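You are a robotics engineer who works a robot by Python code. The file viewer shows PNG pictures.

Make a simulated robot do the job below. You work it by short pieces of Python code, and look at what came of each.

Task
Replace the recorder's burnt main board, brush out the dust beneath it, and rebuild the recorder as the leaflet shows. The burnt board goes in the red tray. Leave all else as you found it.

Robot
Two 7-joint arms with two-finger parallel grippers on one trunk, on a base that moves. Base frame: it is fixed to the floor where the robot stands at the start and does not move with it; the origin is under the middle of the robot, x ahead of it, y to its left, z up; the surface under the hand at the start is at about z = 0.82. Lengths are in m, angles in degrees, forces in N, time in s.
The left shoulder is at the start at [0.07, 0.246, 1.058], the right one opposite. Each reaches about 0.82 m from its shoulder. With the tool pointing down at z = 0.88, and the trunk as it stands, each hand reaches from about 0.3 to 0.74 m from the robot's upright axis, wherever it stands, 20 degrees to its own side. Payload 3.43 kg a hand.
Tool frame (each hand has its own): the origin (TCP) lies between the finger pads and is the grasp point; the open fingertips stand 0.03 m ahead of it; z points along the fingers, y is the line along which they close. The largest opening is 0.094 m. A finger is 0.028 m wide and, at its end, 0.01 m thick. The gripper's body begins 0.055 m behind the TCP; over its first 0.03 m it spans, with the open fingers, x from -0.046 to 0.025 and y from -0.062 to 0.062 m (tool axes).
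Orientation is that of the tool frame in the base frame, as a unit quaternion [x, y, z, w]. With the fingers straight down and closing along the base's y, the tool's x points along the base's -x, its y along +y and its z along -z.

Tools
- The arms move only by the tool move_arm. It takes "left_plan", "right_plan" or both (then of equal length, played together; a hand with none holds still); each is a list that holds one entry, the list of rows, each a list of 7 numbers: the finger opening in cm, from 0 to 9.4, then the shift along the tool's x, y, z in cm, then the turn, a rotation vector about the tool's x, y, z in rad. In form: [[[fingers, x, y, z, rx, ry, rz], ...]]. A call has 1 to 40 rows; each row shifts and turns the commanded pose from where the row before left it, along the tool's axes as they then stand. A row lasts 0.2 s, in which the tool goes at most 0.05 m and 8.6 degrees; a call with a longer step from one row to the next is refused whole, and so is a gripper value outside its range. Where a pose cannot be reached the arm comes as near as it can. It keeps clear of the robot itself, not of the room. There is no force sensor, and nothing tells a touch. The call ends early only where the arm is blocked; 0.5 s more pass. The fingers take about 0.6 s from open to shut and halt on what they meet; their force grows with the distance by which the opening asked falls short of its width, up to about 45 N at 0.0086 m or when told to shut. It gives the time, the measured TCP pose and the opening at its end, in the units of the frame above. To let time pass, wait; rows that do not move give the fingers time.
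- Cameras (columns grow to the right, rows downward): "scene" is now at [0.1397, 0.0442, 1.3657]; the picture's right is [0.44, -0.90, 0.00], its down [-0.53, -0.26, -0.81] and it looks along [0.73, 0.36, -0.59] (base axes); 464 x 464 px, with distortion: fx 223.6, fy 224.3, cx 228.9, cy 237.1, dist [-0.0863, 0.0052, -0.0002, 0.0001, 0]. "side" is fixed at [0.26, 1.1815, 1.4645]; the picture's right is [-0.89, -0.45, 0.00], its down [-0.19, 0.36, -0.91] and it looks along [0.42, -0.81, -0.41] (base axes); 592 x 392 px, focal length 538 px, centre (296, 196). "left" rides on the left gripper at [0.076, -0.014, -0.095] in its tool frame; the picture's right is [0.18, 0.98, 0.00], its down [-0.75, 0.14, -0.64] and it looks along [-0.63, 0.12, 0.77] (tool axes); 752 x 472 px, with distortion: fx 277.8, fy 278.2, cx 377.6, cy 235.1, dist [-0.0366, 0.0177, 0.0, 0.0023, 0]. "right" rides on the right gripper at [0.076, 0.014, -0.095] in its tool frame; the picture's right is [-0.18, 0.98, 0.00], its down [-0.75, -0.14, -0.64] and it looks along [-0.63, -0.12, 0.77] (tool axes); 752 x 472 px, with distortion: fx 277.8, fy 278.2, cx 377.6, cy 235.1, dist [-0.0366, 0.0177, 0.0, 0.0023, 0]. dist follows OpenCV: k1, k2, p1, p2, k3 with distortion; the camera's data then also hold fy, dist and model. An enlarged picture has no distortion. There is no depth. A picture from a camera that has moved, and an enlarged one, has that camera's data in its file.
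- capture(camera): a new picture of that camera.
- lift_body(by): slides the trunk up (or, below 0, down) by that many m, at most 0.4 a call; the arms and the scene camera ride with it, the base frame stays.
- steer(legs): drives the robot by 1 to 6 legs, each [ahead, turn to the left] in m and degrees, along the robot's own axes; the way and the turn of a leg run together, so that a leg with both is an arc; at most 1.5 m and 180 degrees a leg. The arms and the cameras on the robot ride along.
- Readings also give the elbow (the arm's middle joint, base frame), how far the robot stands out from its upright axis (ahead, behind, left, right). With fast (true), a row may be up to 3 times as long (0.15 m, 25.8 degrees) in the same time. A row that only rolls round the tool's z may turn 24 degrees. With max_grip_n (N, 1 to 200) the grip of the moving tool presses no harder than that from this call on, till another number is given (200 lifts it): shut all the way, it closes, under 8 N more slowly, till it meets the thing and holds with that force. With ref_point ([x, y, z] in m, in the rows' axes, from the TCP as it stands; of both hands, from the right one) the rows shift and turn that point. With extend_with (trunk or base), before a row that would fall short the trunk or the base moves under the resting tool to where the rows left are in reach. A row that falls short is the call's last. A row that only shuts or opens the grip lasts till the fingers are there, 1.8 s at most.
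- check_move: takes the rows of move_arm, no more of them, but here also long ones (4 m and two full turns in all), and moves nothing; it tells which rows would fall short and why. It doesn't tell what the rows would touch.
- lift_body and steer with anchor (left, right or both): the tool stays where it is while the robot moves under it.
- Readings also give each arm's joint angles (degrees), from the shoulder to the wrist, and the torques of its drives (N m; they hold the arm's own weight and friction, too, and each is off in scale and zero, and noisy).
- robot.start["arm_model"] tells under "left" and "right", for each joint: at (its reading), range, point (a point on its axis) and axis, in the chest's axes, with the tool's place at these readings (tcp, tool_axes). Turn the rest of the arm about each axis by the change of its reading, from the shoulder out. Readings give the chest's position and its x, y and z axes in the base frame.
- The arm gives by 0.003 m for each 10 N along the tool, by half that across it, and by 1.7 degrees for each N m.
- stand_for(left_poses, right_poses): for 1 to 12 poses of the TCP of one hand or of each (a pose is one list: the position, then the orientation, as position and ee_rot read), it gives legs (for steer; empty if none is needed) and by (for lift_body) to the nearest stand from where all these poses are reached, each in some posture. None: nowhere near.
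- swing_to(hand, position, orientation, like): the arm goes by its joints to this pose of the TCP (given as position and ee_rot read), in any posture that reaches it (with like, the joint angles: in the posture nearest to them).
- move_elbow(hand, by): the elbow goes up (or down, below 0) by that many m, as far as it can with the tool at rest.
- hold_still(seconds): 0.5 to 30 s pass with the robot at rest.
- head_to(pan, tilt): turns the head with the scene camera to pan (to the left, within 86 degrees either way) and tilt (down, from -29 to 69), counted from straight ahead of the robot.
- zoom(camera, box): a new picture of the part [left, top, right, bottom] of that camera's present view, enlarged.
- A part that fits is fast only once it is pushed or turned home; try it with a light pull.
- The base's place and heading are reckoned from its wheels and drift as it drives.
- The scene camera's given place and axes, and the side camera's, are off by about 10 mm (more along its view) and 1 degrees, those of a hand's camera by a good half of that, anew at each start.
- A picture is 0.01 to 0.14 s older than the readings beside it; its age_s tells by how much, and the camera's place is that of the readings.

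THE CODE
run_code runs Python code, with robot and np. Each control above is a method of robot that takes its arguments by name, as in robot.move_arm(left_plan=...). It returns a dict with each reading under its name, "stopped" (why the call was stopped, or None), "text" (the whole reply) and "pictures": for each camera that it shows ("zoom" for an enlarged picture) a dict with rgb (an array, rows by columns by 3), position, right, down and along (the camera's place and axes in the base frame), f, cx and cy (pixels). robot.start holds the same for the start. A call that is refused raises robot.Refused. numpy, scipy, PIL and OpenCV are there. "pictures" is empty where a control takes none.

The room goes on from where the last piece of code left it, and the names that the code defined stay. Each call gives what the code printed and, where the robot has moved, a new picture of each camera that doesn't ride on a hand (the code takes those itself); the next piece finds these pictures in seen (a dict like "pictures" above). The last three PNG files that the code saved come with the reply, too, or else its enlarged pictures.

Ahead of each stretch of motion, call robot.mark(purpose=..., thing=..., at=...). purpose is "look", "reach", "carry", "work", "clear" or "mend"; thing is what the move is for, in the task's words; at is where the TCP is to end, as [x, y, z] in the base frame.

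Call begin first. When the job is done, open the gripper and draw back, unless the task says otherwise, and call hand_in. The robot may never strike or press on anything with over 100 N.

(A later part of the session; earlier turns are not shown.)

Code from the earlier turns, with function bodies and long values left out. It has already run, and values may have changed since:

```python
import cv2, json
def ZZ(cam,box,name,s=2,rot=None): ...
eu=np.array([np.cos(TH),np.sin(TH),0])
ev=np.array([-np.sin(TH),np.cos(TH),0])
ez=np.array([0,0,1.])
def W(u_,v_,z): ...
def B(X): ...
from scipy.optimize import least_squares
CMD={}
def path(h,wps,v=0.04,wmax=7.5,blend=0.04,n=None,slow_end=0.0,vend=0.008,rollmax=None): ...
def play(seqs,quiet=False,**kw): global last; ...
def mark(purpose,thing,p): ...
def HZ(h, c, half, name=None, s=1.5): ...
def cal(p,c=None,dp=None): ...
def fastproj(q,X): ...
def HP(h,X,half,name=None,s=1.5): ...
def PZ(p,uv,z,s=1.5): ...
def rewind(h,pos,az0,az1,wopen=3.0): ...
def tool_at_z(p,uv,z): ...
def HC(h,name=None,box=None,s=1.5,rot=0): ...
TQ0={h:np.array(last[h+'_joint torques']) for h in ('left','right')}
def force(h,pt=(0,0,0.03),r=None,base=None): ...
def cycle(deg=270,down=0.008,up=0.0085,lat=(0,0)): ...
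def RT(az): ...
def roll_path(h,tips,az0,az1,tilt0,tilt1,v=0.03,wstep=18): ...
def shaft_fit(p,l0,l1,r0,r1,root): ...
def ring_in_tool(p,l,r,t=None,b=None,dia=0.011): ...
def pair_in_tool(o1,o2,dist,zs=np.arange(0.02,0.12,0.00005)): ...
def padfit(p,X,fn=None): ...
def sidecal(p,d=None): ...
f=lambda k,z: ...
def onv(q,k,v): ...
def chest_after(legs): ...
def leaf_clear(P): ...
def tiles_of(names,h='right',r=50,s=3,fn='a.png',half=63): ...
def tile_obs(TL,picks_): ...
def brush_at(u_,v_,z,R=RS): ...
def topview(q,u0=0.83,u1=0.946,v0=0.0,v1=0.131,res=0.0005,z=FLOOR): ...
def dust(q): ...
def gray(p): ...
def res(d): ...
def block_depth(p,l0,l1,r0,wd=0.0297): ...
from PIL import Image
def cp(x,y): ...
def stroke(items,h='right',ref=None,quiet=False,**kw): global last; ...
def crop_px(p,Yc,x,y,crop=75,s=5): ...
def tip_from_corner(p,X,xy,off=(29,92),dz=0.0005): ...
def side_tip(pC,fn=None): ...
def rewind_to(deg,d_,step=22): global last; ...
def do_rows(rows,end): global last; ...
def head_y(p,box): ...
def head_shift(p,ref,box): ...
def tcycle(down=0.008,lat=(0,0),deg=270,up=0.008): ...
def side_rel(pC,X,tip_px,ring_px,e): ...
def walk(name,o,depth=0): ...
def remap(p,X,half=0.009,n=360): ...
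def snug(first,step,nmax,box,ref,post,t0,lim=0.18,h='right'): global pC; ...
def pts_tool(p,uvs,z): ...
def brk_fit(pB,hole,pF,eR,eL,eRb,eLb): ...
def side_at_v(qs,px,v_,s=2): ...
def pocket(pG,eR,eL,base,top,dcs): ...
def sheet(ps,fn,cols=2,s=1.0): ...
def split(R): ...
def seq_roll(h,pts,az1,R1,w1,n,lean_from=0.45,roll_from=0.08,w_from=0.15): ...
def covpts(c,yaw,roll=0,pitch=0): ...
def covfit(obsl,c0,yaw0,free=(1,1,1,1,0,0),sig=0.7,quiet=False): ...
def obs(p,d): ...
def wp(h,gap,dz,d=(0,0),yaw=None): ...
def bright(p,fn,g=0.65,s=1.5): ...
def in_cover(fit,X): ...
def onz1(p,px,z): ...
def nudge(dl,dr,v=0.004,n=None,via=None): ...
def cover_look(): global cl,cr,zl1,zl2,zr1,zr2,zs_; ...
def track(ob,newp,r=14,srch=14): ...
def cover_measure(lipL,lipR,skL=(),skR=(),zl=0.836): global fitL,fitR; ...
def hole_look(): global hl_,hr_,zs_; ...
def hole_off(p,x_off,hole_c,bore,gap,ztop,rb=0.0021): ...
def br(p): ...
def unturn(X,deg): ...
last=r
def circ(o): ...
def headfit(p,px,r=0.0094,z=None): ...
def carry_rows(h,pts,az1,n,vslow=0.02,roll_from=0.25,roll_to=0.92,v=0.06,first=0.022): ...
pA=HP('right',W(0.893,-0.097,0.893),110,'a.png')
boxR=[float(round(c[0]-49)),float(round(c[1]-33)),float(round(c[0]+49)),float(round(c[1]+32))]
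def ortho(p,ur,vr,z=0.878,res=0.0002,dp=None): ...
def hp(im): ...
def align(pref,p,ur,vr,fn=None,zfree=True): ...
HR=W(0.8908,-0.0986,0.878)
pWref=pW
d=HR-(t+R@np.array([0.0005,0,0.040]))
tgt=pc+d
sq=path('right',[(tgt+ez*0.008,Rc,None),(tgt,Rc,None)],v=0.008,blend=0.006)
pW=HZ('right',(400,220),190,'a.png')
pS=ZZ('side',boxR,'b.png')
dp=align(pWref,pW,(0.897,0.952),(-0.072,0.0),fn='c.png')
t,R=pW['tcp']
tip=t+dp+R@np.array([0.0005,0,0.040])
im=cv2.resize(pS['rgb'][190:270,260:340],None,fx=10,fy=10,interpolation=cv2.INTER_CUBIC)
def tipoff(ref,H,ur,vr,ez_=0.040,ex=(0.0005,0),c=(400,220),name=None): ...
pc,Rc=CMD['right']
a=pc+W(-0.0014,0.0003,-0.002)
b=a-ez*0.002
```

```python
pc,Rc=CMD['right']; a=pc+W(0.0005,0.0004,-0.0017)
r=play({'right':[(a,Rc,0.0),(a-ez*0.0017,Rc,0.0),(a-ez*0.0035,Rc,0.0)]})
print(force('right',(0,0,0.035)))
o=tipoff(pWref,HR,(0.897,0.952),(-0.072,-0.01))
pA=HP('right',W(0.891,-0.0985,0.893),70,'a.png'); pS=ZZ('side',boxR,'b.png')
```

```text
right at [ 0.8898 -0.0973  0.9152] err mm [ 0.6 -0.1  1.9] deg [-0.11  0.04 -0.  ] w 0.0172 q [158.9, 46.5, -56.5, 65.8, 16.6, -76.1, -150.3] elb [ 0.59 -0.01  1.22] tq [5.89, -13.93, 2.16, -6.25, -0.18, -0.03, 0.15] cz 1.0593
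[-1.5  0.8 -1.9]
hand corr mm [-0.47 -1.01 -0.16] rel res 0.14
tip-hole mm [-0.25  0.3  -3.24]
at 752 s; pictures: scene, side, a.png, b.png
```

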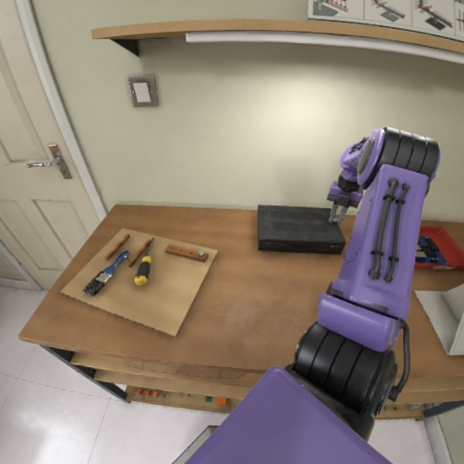

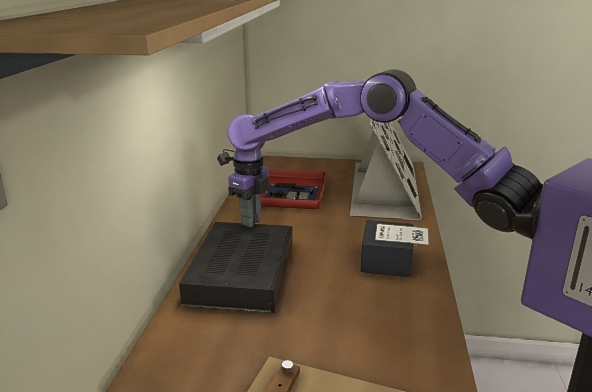

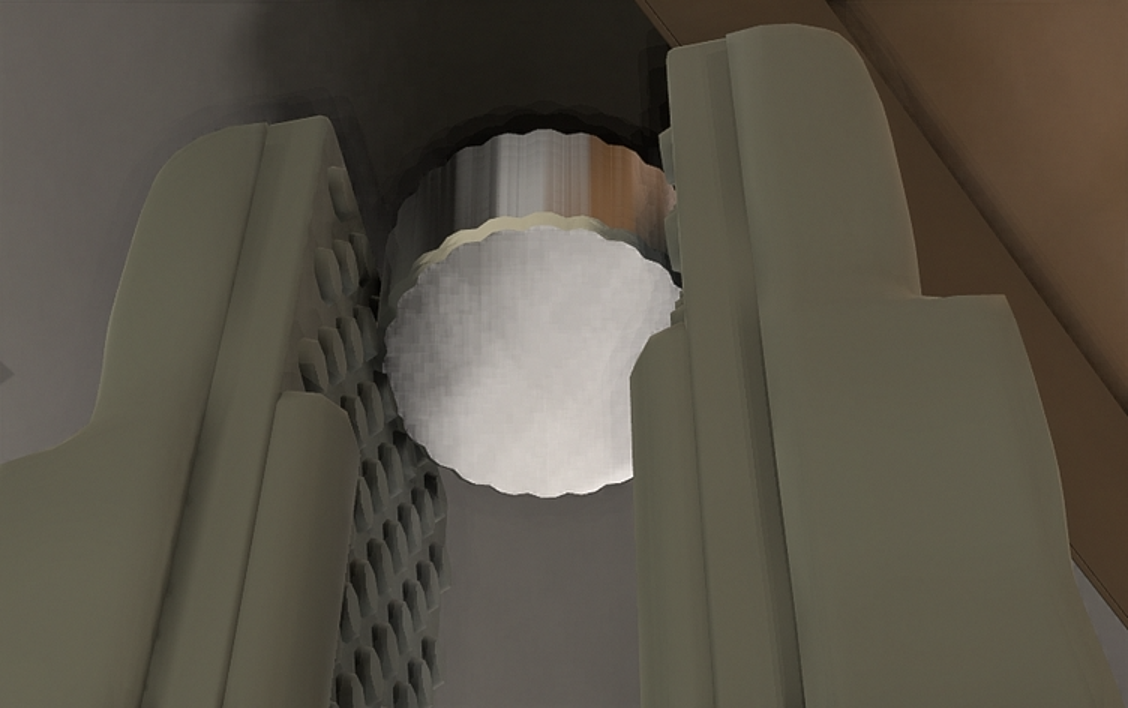

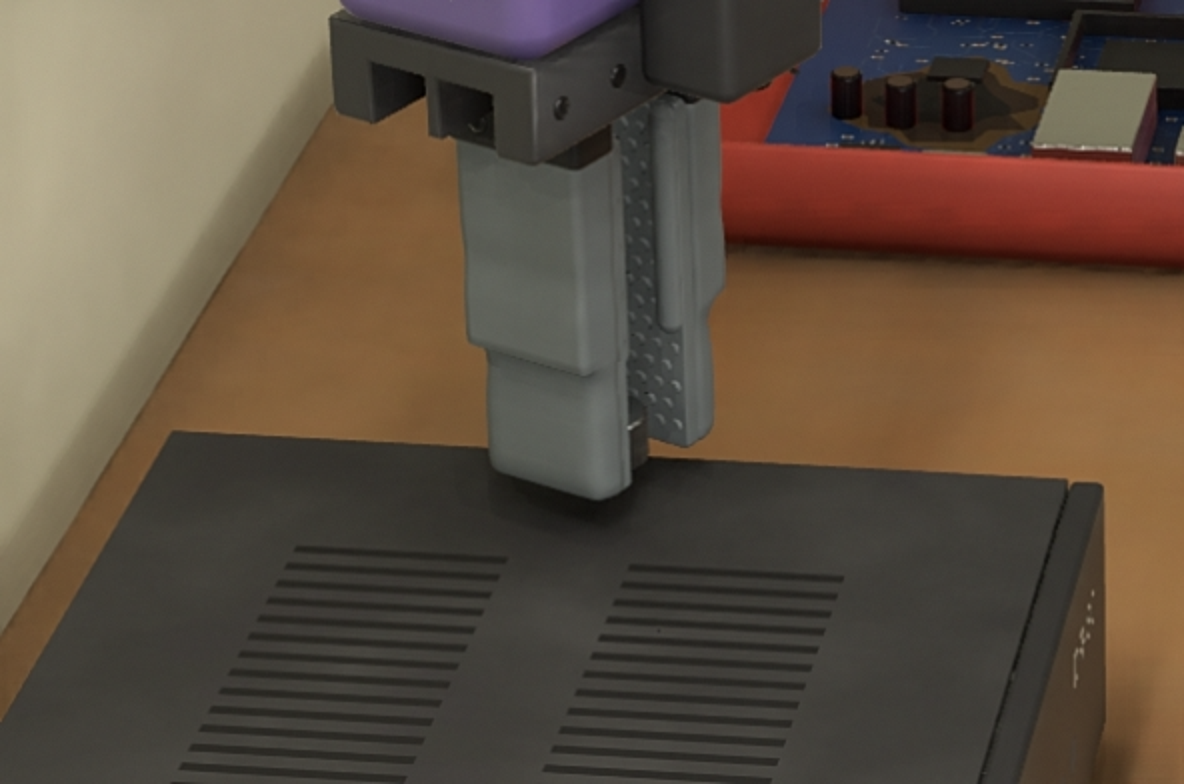

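```python
refR=pS['rgb'].copy(); cornerR=(150,415,260,480); frontR=(1030,465,1120,530)
TIP=np.array([0.0005,0,0.030])
mark('work','thumb screw',CMD['right'][0]-ez*0.0007)
r=stroke([('roll',-312,18,-0.0007)],fast=True)
pS=ZZ('side',boxR,'b.png'); print(head_shift(pS,refR,cornerR),head_shift(pS,refR,frontR))
pA=HP('right',W(0.891,-0.0985,0.893),70,'a.png')
```

```text
right at [ 0.8903 -0.0983  0.9144] err mm [ 1.1 -0.7  1.8] deg [-0.01  0.23  0.03] w 0.0172 q [124.6, 34.7, -75.4, 65.5, 73.7, -87.9, 141.4] elb [0.63 0.1  1.18] tq [8.01, -9.16, -3.5, -4.24, 0.09, 0.22, 0.22] cz 1.0593
az 23.0 force [-0.  -3.  -2.3]
(0.0, 0.0, 1.0) (0.0, 0.0, 1.0)
at 757 s; pictures: scene, side, b.png, a.png
```

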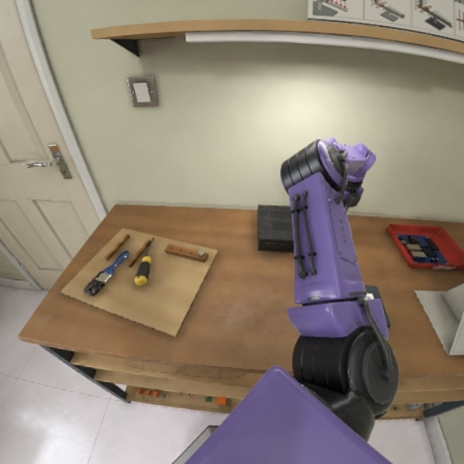

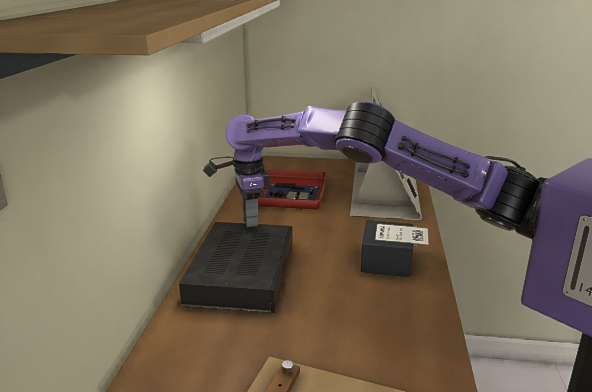

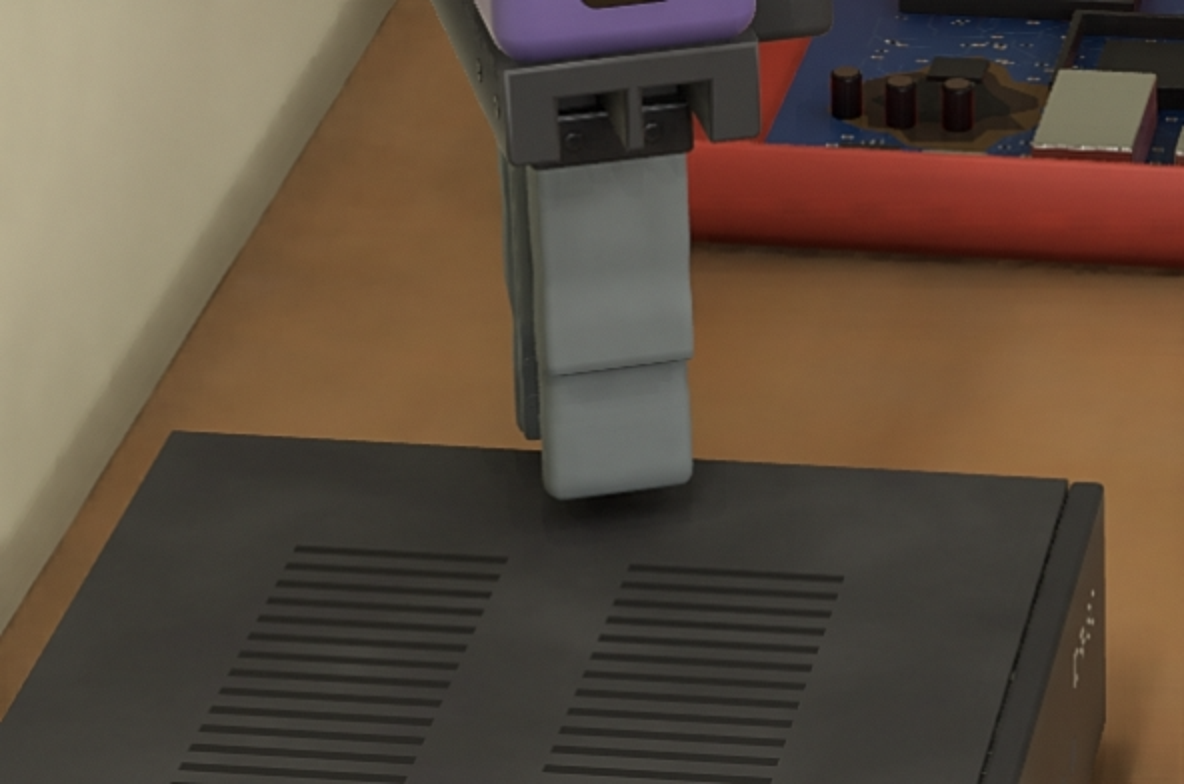

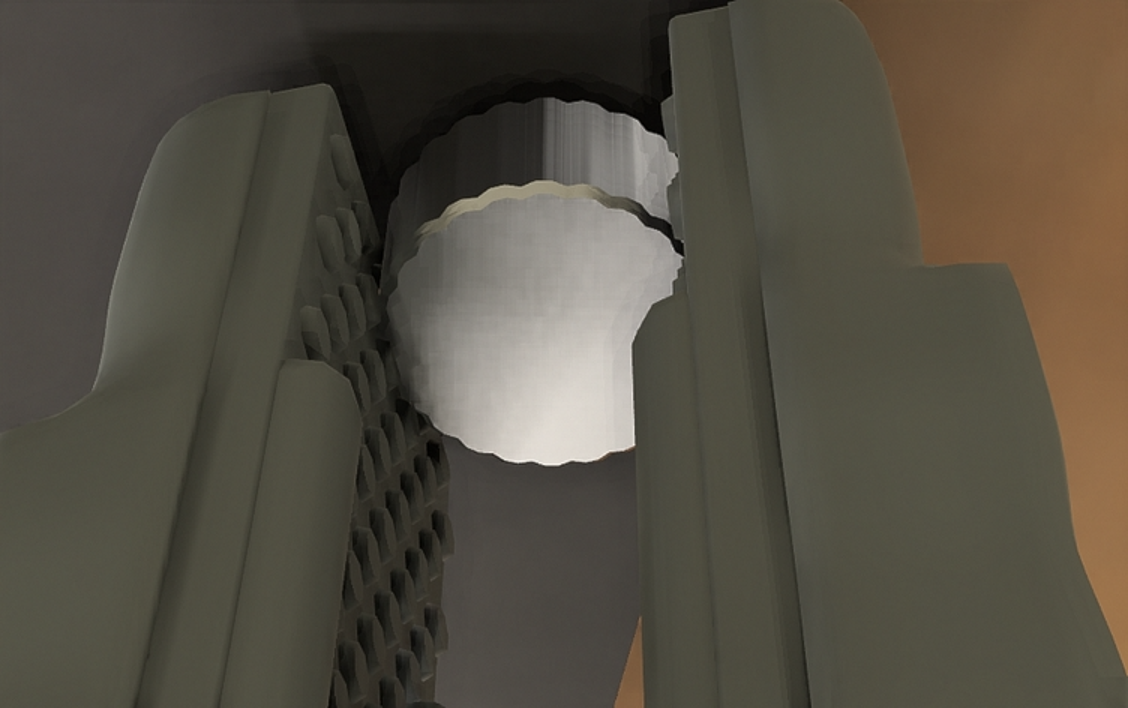

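```python
def tipoff2(ref,H,ur,vr,ez_=0.040,ex=(0.0005,0),name=None,fn=None):
    p=HP('right',W(np.mean(ur),np.mean(vr),0.878),190,name); dp=align(ref,p,ur,vr,fn=fn); t,R=p['tcp']; tip=t+dp+R@np.array([ex[0],ex[1],ez_]); print('tip-hole mm',(B(tip-H)*1000).round(2)); return tip-H
o=tipoff2(pWref,HR,(0.899,0.952),(-0.068,-0.01),name='a.png',fn='c.png')
print([l for l in last['text'].split('\n') if 'allow' in l])
```

```text
hand corr mm [-0.31 -1.1   1.22] rel res 0.15
tip-hole mm [ 0.   -0.11 -3.42]
["right joints allow a turn about the tool's z of: [30.0, -340.0]"]
at 757 s; pictures: a.png, c.png
```

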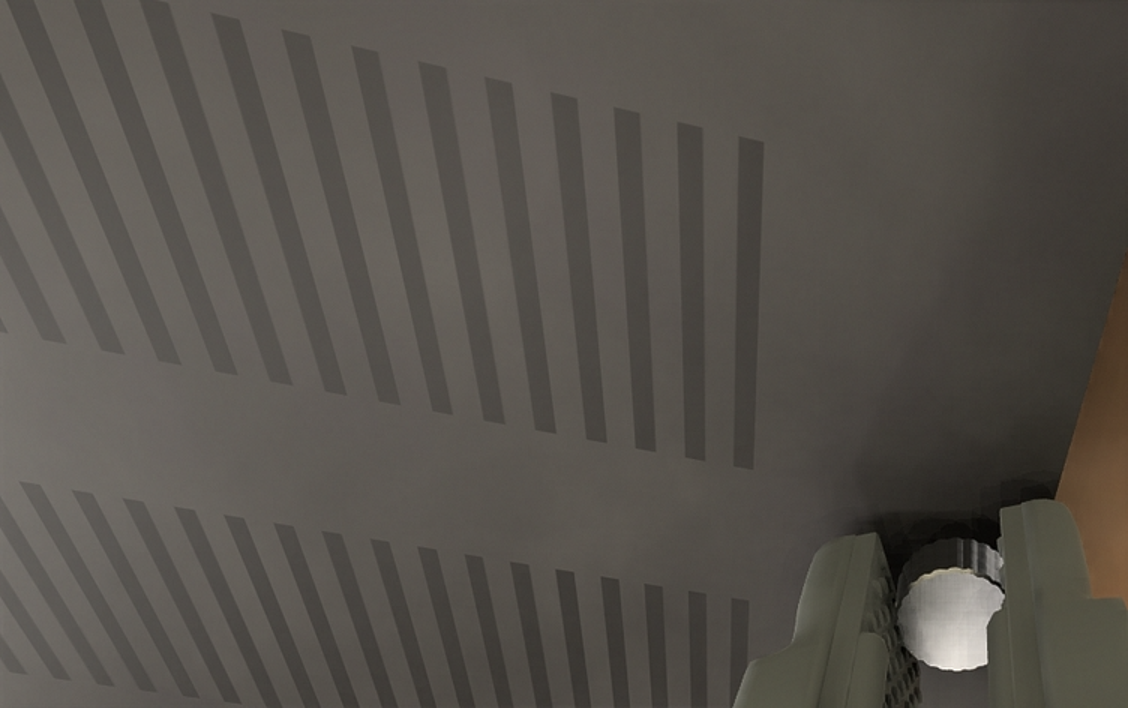

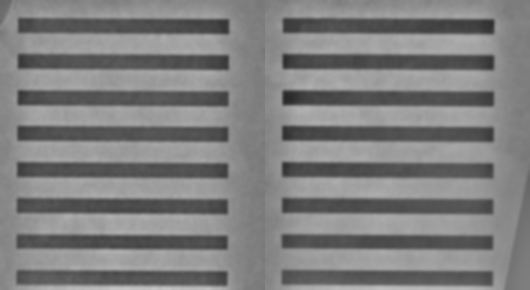

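```python
pc,Rc=CMD['right']; ax=pc+Rc@TIP; posR=np.array([ax[0],ax[1],0.9130]); print(B(posR))
mark('work','thumb screw',posR)
sq=rewind('right',posR,23,345); r=play({'right':sq},fast=True)
pA=HP('right',W(0.891,-0.0985,0.893),70,'a.png')
dp=align(pWref,HP('right',W(0.925,-0.04,0.878),190),(0.899,0.952),(-0.068,-0.01))
print([l for l in last['text'].split('\n') if 'allow' in l])
```

```text
[ 0.8897 -0.0974  0.913 ]
right at [ 0.8904 -0.0974  0.9123] err mm [ 0.7  0.  -0.7] deg [0.   0.   0.09] w 0.0305 q [159.8, 47.0, -56.2, 65.9, 15.3, -75.8, -159.9] elb [ 0.59 -0.01  1.22] tq [6.48, -15.21, 1.55, -6.76, -0.23, 0.21, 0.19] cz 1.0592
hand corr mm [ 1.15 -1.05  0.41] rel res 0.13
["right joints allow a turn about the tool's z of: [350.0, -20.0]"]
at 761 s; pictures: scene, side, a.png
```

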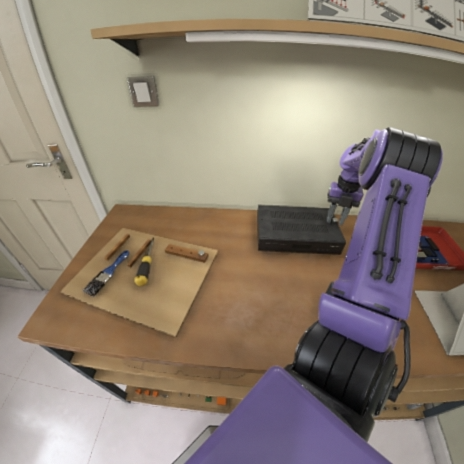

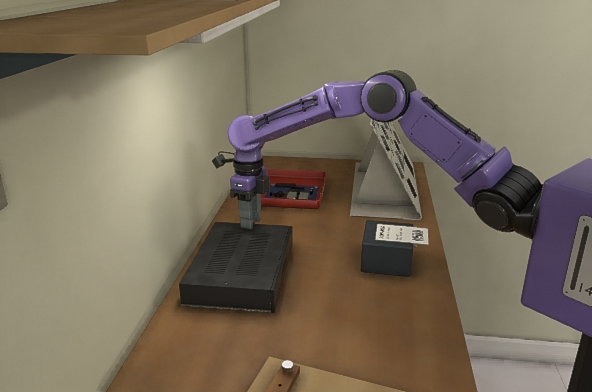

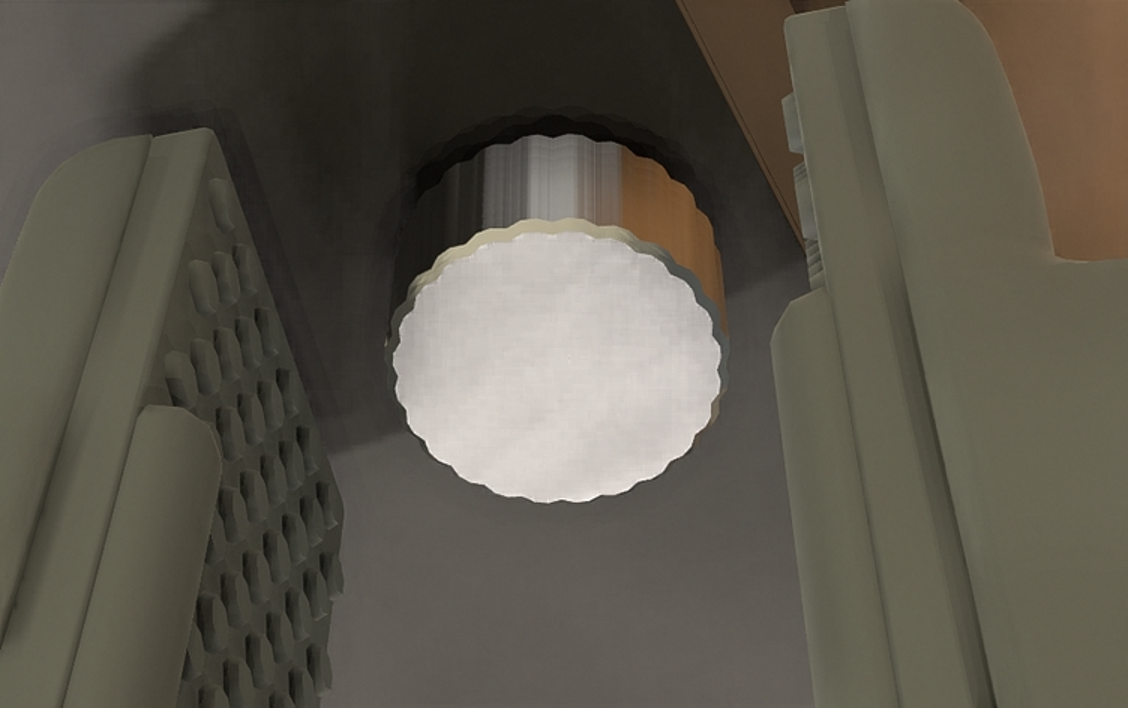

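```python
px=[(393,365),(721,368),(557,234),(557,503),(440,271),(678,273),(440,462),(676,461)]
e=headfit(pA,px,r=0.00905)
t,R=pA['tcp']; print(B(t+dp+R@e))
def face(p,c=(376,236),dbg=None):
    g=cv2.GaussianBlur(p['rgb'].astype(np.float32).mean(2),(0,0),1.0); pts=[]
    for a in np.radians(np.arange(0,360,6)):
        rr=np.arange(55,150,0.5); xs=c[0]+rr*np.cos(a); ys=c[1]+rr*np.sin(a)*0.83
        v=cv2.remap(g,xs.astype(np.float32)[None],ys.astype(np.float32)[None],cv2.INTER_LINEAR)[0]; d=v[:-3]-v[3:]
        k=np.argmax(d>0.45*d.max()); k=k+np.argmax(d[k:k+6]); pts.append((xs[k+1],ys[k+1]))
    pts=np.array(pts)
    f=lambda c: np.linalg.norm(np.array([tool_at_z(p,x,c[2]) for x in pts])[:,:2]-c[:2],axis=1)-0.00905
    s=least_squares(f,[0,0,0.02],x_scale=0.001,loss='cauchy',f_scale=0.0002)
    if dbg:
        im=np.ascontiguousarray(p['rgb'].copy())
        for x,r_ in zip(pts,s.fun): cv2.circle(im,(int(x[0]),int(x[1])),2,(0,255,0) if abs(r_)<0.0004 else (255,0,0),-1)
        Image.fromarray(im).save(dbg)
    print('head in tool mm',(s.x*1000).round(2),'inliers',int((np.abs(s.fun)<0.0004).sum())); return s.x
e2=face(pA,dbg='c.png'); print(B(t+dp+R@e2))
```

```text
head in tool mm [-0.03  0.6  20.76] res 0.15
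[ 0.8906 -0.0983  0.8924]
head in tool mm [-0.44  0.48 21.49] inliers 54
[ 0.8903 -0.0981  0.8917]
at 761 s; pictures: c.png
```

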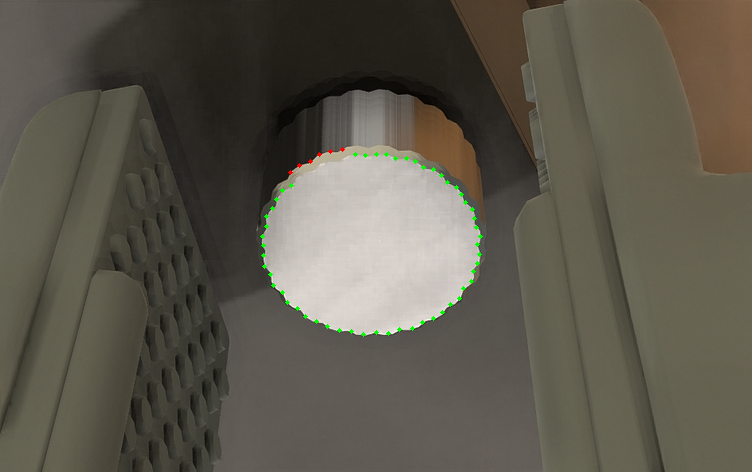

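```python
def strokeR(deg,dz,TIPx,step=19):
    """close, then turn clockwise about the head's axis"""
    global last
    pc,Rc=CMD['right']
    r=play({'right':[(pc,Rc,2.3),(pc,Rc,0.0)]},quiet=True)
    return stroke([('roll',-deg,step,dz)],ref=TIPx,fast=True)
total=312
TIP=np.array([0.0,0.0,0.03])
mark('work','thumb screw',posR-ez*0.0008)
r=strokeR(328,-0.0009,TIP); total+=328
pS=robot.zoom(camera='side',box=boxR)['pictures']['zoom']; print(head_shift(pS,refR,cornerR),head_shift(pS,refR,frontR))
pA=HP('right',W(0.891,-0.0985,0.893),70,'a.png')
o=tipoff2(pWref,HR,(0.899,0.952),(-0.068,-0.01),ex=(0,0))
```

```text
right at [ 0.8899 -0.0983  0.9131] err mm [ 0.2 -0.9  1. ] deg [-0.11  0.23  0.04] w 0.0174 q [124.0, 34.5, -75.7, 65.8, 74.6, -88.0, 147.2] elb [0.63 0.1  1.18] tq [9.28, -8.44, -3.45, -5.06, 0.04, -0.15, 0.08] cz 1.0592
az 17.0 force [-1.5 -2.1  0.3]
(0.0, 0.0, 1.0) (0.0, 0.0, 1.0)
hand corr mm [-0.24 -1.09 -0.94] rel res 0.14
tip-hole mm [-0.95 -0.18 -4.85]
at 766 s; pictures: scene, side, a.png
```

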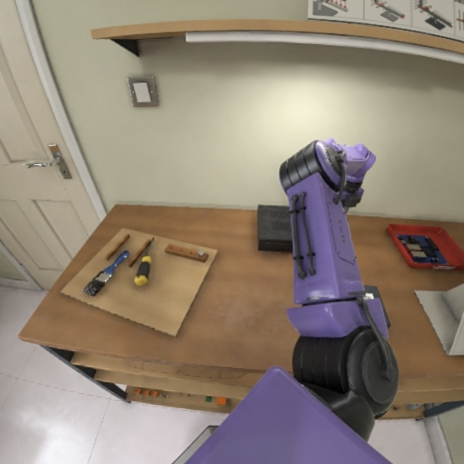

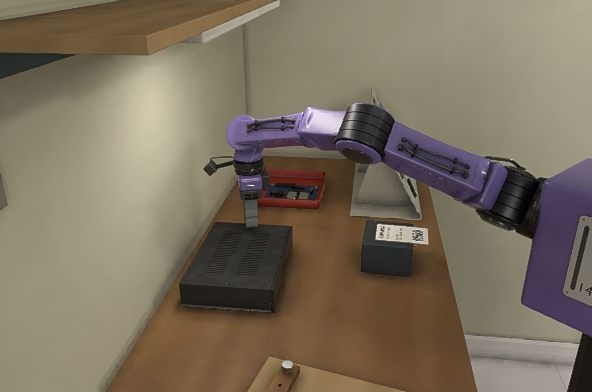

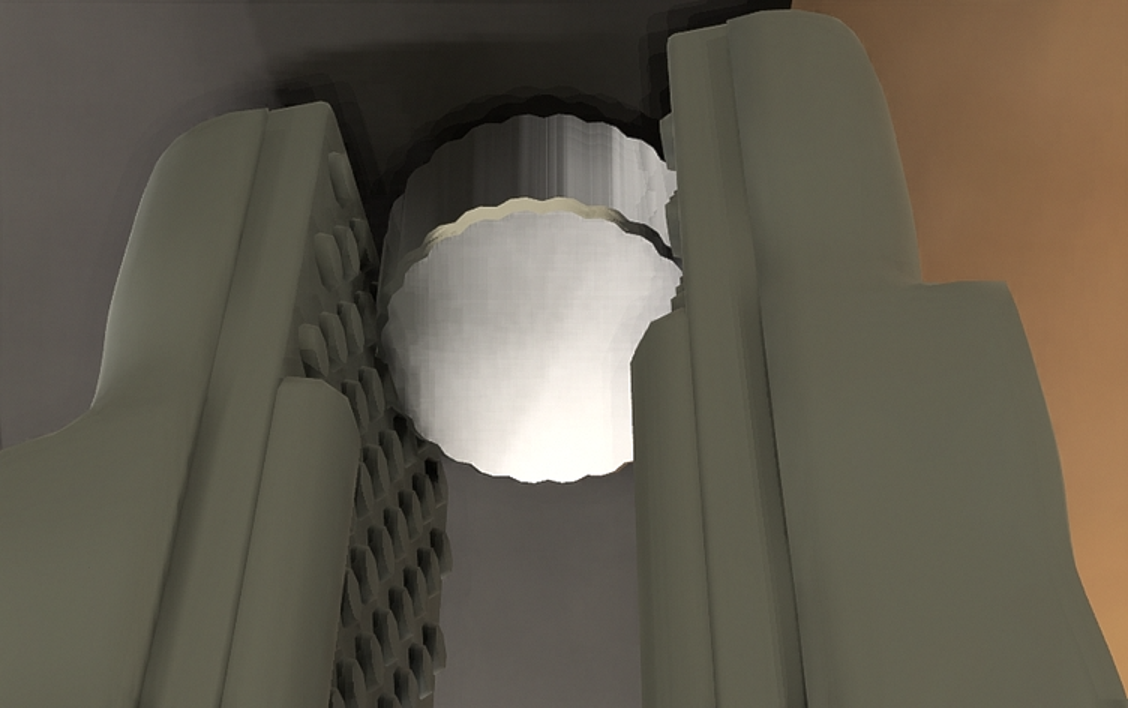

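```python
def rew(posz,az0,az1,pos,ref,ur,vr,H):
    p_=np.array([pos[0],pos[1],posz]); mark('work','thumb screw',p_)
    r=play({'right':rewind('right',p_,az0,az1)},fast=True)
    return look(ref,ur,vr,H)
def look(ref,ur,vr,H):
    global pA
    t,R=HC('right')['tcp']; pA=HP('right',t+R@np.array([0,0,0.021]),70,'a.png')
    dp=align(ref,HP('right',W(np.mean(ur),np.mean(vr),0.878),190),ur,vr)
    e=face(pA,dbg='c.png'); t,R=pA['tcp']; print('head top - hole mm',(B(t+dp+R@e-H)*1000).round(2)); return e
urR,vrR=(0.899,0.952),(-0.068,-0.01)
e=rew(0.9124,17,345,posR,pWref,urR,vrR,HR)
```

```text
right at [ 0.89   -0.0977  0.9113] err mm [ 0.3 -0.3 -1.1] deg [-0.04  0.25  0.32] w 0.0305 q [159.1, 46.8, -56.2, 65.8, 15.8, -75.9, -160.2] elb [ 0.59 -0.01  1.22] tq [7.13, -15.13, 1.65, -6.77, -0.31, 0.22, 0.19] cz 1.059
hand corr mm [-0.34 -0.65  0.48] rel res 0.13
head in tool mm [-0.28  0.6  21.28] inliers 52
head top - hole mm [-0.46  0.42 13.2 ]
at 770 s; pictures: scene, side, a.png, c.png
```

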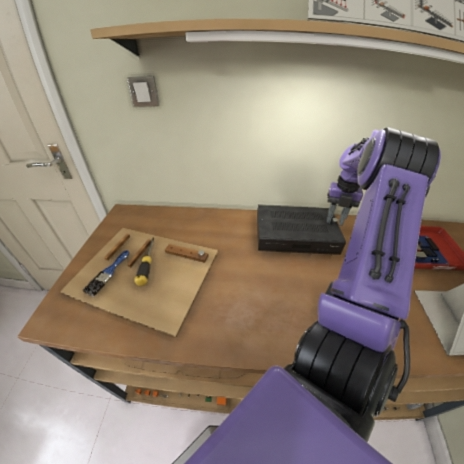

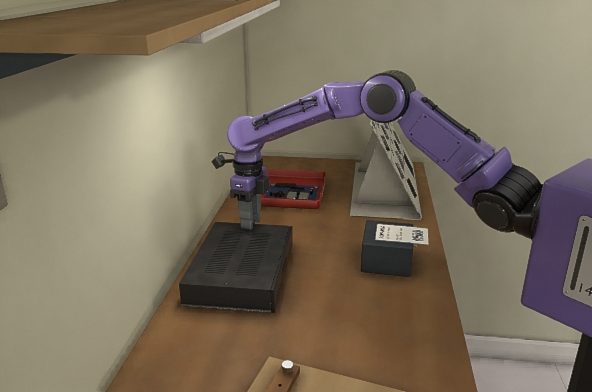

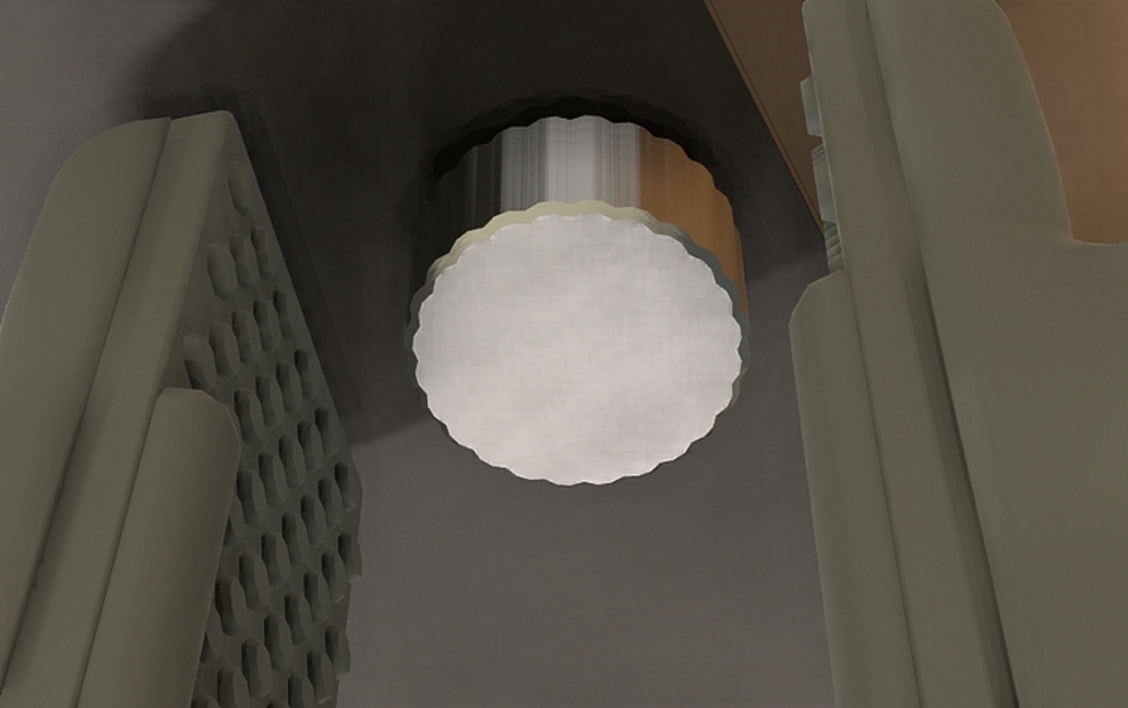

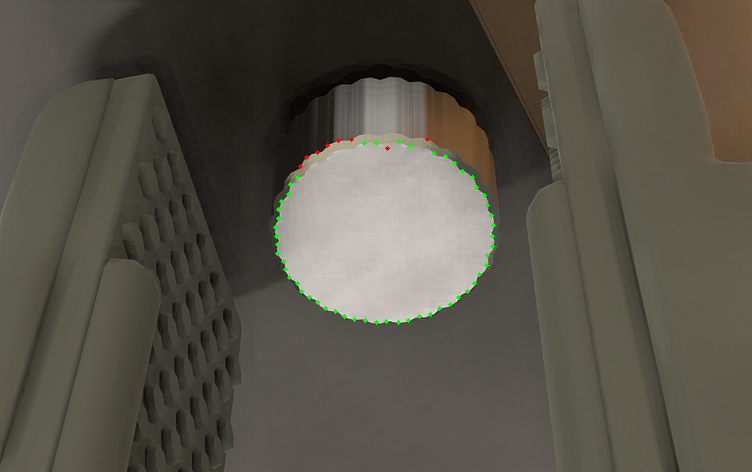

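```python
mark('work','thumb screw',CMD['right'][0]-ez*0.0008)
r=strokeR(328,-0.0009,TIP); total+=328
pS=robot.zoom(camera='side',box=boxR)['pictures']['zoom']; sh=(head_shift(pS,refR,cornerR),head_shift(pS,refR,frontR)); print(total,sh)
if last['right_joint torques'][6]<0.35 and not r['stopped'] and max(abs(sh[0][0]),abs(sh[1][0]))<2:
    e=rew(0.9120,17,345,posR,pWref,urR,vrR,HR)
```

```text
right at [ 0.8899 -0.0974  0.9124] err mm [0.2 0.  0.9] deg [-0.23  0.12  0.15] w 0.0173 q [123.5, 34.3, -75.8, 66.0, 75.1, -87.8, 146.8] elb [0.63 0.1  1.18] tq [8.45, -8.77, -3.58, -4.04, 0.18, -0.06, 0.22] cz 1.0572
az 17.0 force [-1.1 -2.  -1.5]
968 ((-1.5, 0.5, 1.0), (-1.0, 0.0, 1.0))
right at [ 0.8907 -0.0967  0.9117] err mm [ 1.   0.7 -0.3] deg [-0.15  0.29  0.43] w 0.0303 q [158.3, 46.3, -56.6, 66.0, 17.1, -75.6, -161.2] elb [ 0.59 -0.    1.22] tq [7.07, -14.76, 1.3, -7.68, -0.28, 0.15, 0.06] cz 1.0571
hand corr mm [-0.42 -0.26  0.4 ] rel res 0.14
head in tool mm [-0.14  0.31 21.4 ] inliers 53
head top - hole mm [-0.4   0.46 12.43]
at 780 s; pictures: scene, side, a.png, c.png
```

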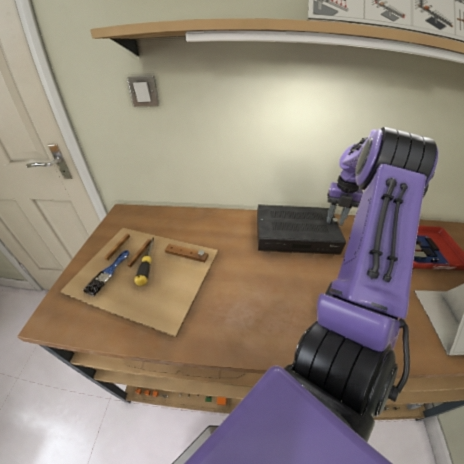

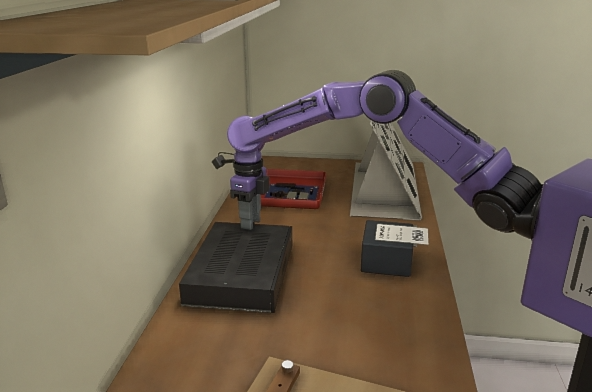

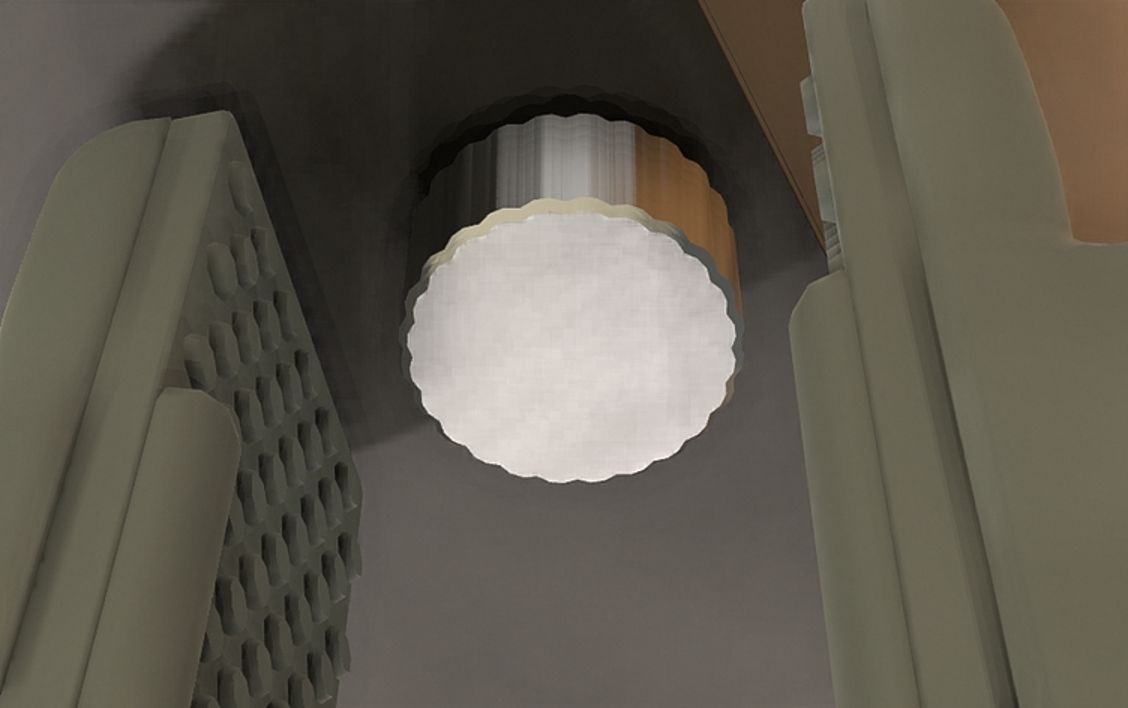

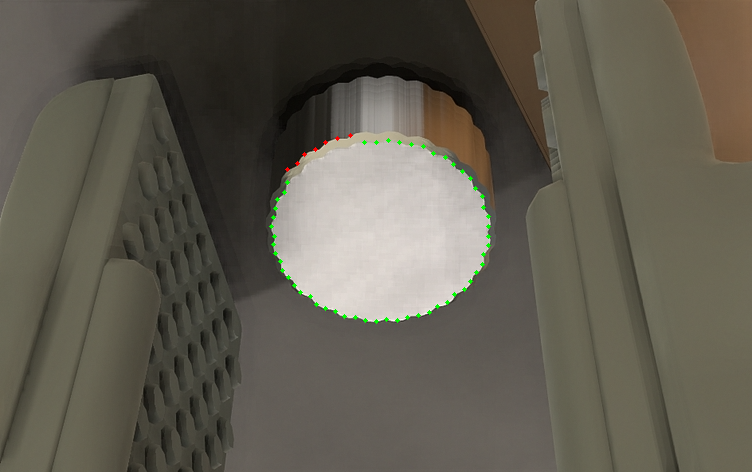

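```python
mark('work','thumb screw',CMD['right'][0]-ez*0.0008)
r=strokeR(200,-0.0005,TIP); total+=200
def shifts():
    pS=robot.zoom(camera='side',box=boxR)['pictures']['zoom']; sh=(head_shift(pS,refR,cornerR),head_shift(pS,refR,frontR)); print(total,sh); return sh
sh=shifts()
if last['right_joint torques'][6]<0.35 and not r['stopped'] and max(abs(sh[0][0]),abs(sh[1][0]))<4:
    r=stroke([('roll',-128,19,-0.0003)],fast=True); total+=128; sh=shifts()
pA=HP('right',W(0.891,-0.0985,0.890),70,'a.png')
```

```text
right at [ 0.8918 -0.0985  0.9111] err mm [ 2.1 -1.1 -0.4] deg [-0.16 -0.3   0.22] w 0.0173 q [131.4, 36.1, -71.0, 66.1, 61.9, -82.4, 21.0] elb [0.62 0.08 1.19] tq [8.42, -10.86, -2.56, -4.56, -0.02, -0.4, 0.22] cz 1.0591
az 145.0 force [-3.  -0.3 -1.1]
1168 ((-1.5, 0.5, 0.99), (-1.0, 0.0, 1.0))
right at [ 0.8904 -0.0978  0.9107] err mm [ 0.7 -0.4 -0.5] deg [0.01 0.23 0.4 ] w 0.0173 q [123.5, 34.6, -75.8, 65.6, 75.3, -88.3, 146.8] elb [0.63 0.11 1.17] tq [9.48, -8.58, -4.79, -6.04, 0.17, 0.66, 0.22] cz 1.0572
az 17.0 force [ 2.2 -4.8  1.5]
1296 ((-1.5, 0.5, 0.99), (-1.0, 0.5, 1.0))
at 786 s; pictures: scene, side, a.png
```

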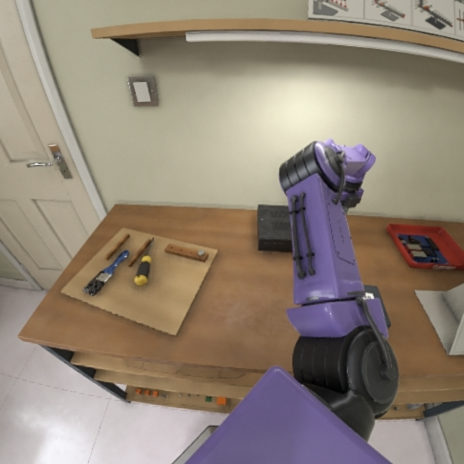

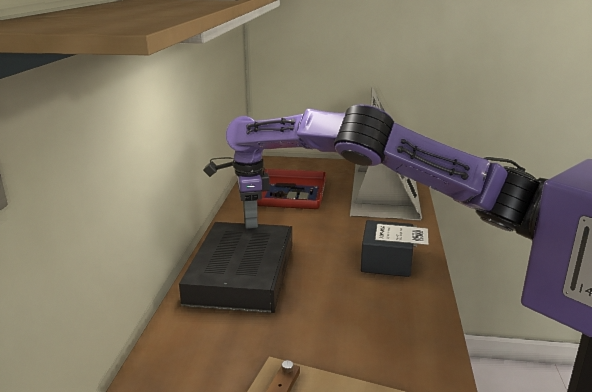

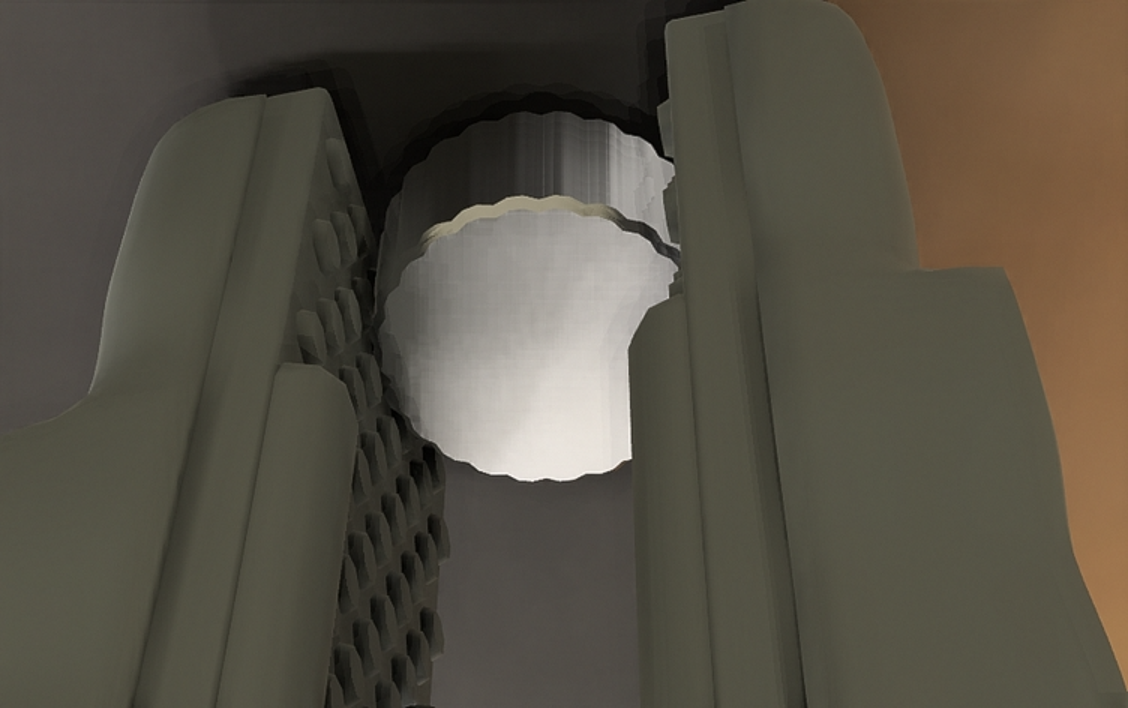

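```python
e=rew(0.9117,17,340,posR+W(0.0002,-0.0002,0),pWref,urR,vrR,HR)
```

```text
right at [ 0.8909 -0.0975  0.9106] err mm [ 1.   0.1 -1.1] deg [-0.18  0.19  0.73] w 0.0307 q [156.0, 45.5, -57.6, 65.8, 20.6, -75.6, -158.4] elb [0.59 0.   1.22] tq [6.6, -15.94, 1.08, -7.36, -0.11, 0.05, 0.13] cz 1.0576
hand corr mm [ 0.33 -1.99 -0.21] rel res 0.15
head in tool mm [-0.26 -0.32 20.88] inliers 52
head top - hole mm [-0.41  0.52 12.08]
at 790 s; pictures: scene, side, a.png, c.png
```

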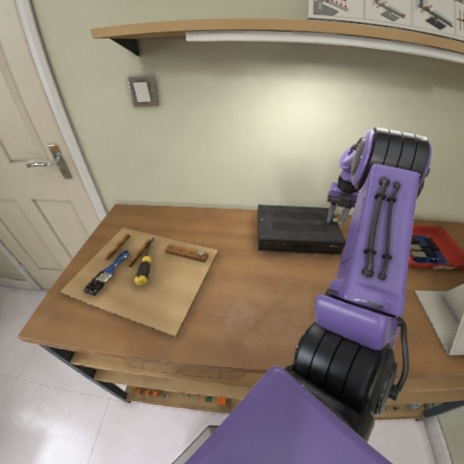

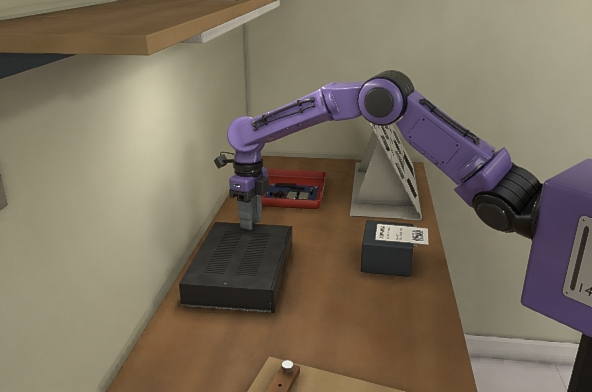

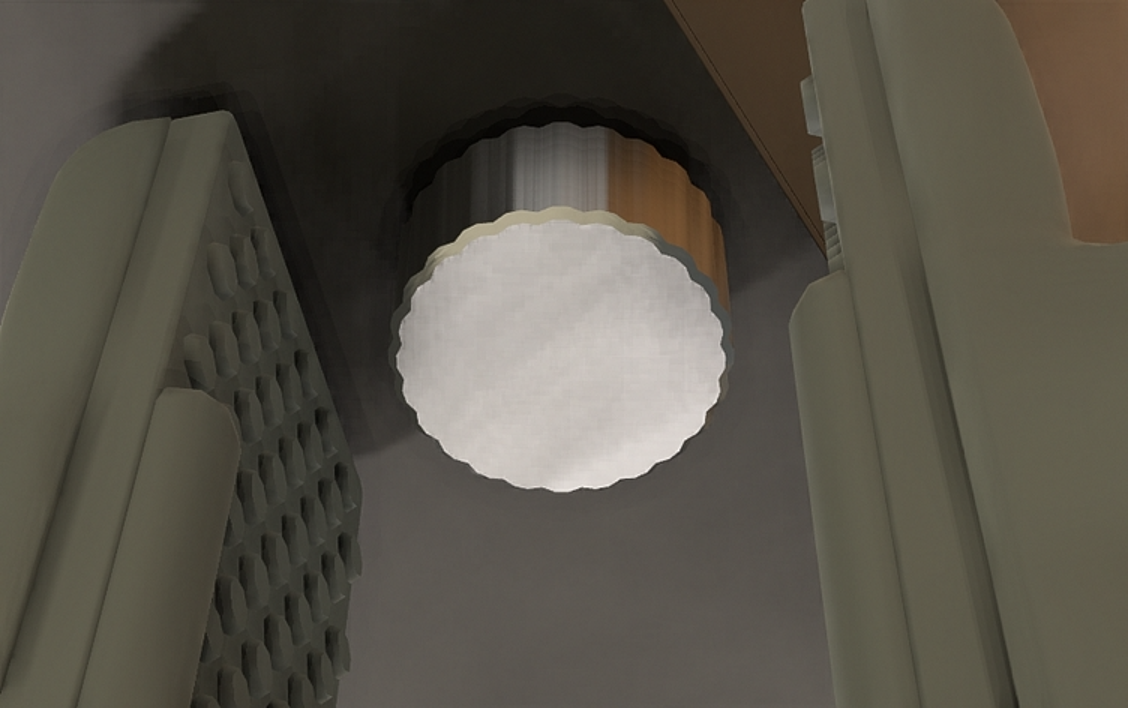

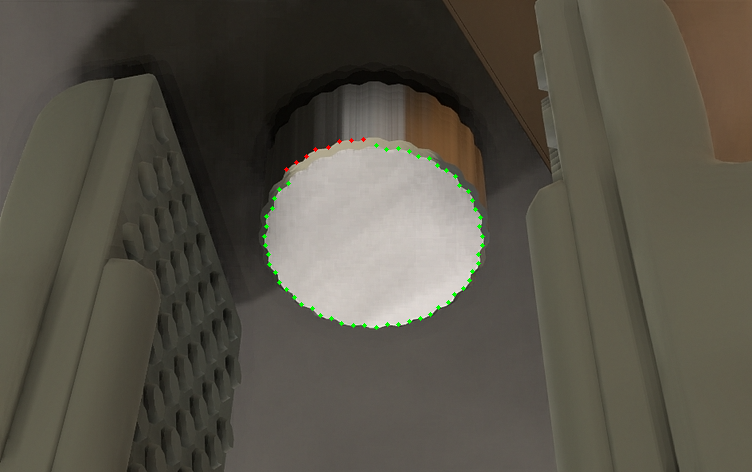

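```python
mark('work','thumb screw',CMD['right'][0]-ez*0.0004)
r=strokeR(130,-0.0004,TIP); total+=130; sh=shifts()
pS=robot.zoom(camera='side',box=boxR)['pictures']['zoom']; refR2=pS['rgb'].copy()
if last['right_joint torques'][6]<0.35:
    tot=snug(30,20,6,boxR,refR2,cornerR,0.19,lim=0.25); total+=tot; print(total)
sh=shifts()
pA=HP('right',W(0.891,-0.0985,0.890),70,'a.png')
```

```text
right at [ 0.8907 -0.0985  0.9121] err mm [ 0.9 -1.   0.8] deg [ 0.12 -0.1   0.11] w 0.0174 q [137.4, 38.2, -67.5, 65.9, 52.0, -79.7, -41.1] elb [0.62 0.07 1.2 ] tq [6.8, -10.23, -2.31, -5.4, -0.3, -0.39, 0.18] cz 1.0586
az 210.0 force [-3.  -1.5 -2.5]
1426 ((-1.5, 0.5, 1.0), (-1.0, 0.5, 1.0))
30 az 180 meas 180.3 tq7 0.12 post (0.0, 0.0, 1.0) w 0.0174 q7 -12.6 None
50 az 160 meas 160.7 tq7 0.38 post (0.0, 0.0, 1.0) w 0.0174 q7 6.0 None
70 az 140 meas 140.8 tq7 0.43 post (0.0, 0.0, 1.0) w 0.0173 q7 25.5 None
90 az 120 meas 120.4 tq7 0.36 post (0.0, 0.0, 1.0) w 0.0175 q7 45.3 None
110 az 100 meas 101.0 tq7 0.45 post (0.0, 0.0, 1.0) w 0.0174 q7 64.3 None
1536
1536 ((-1.5, 0.5, 1.0), (-1.0, 0.5, 1.0))
at 799 s; pictures: scene, side, a.png
```

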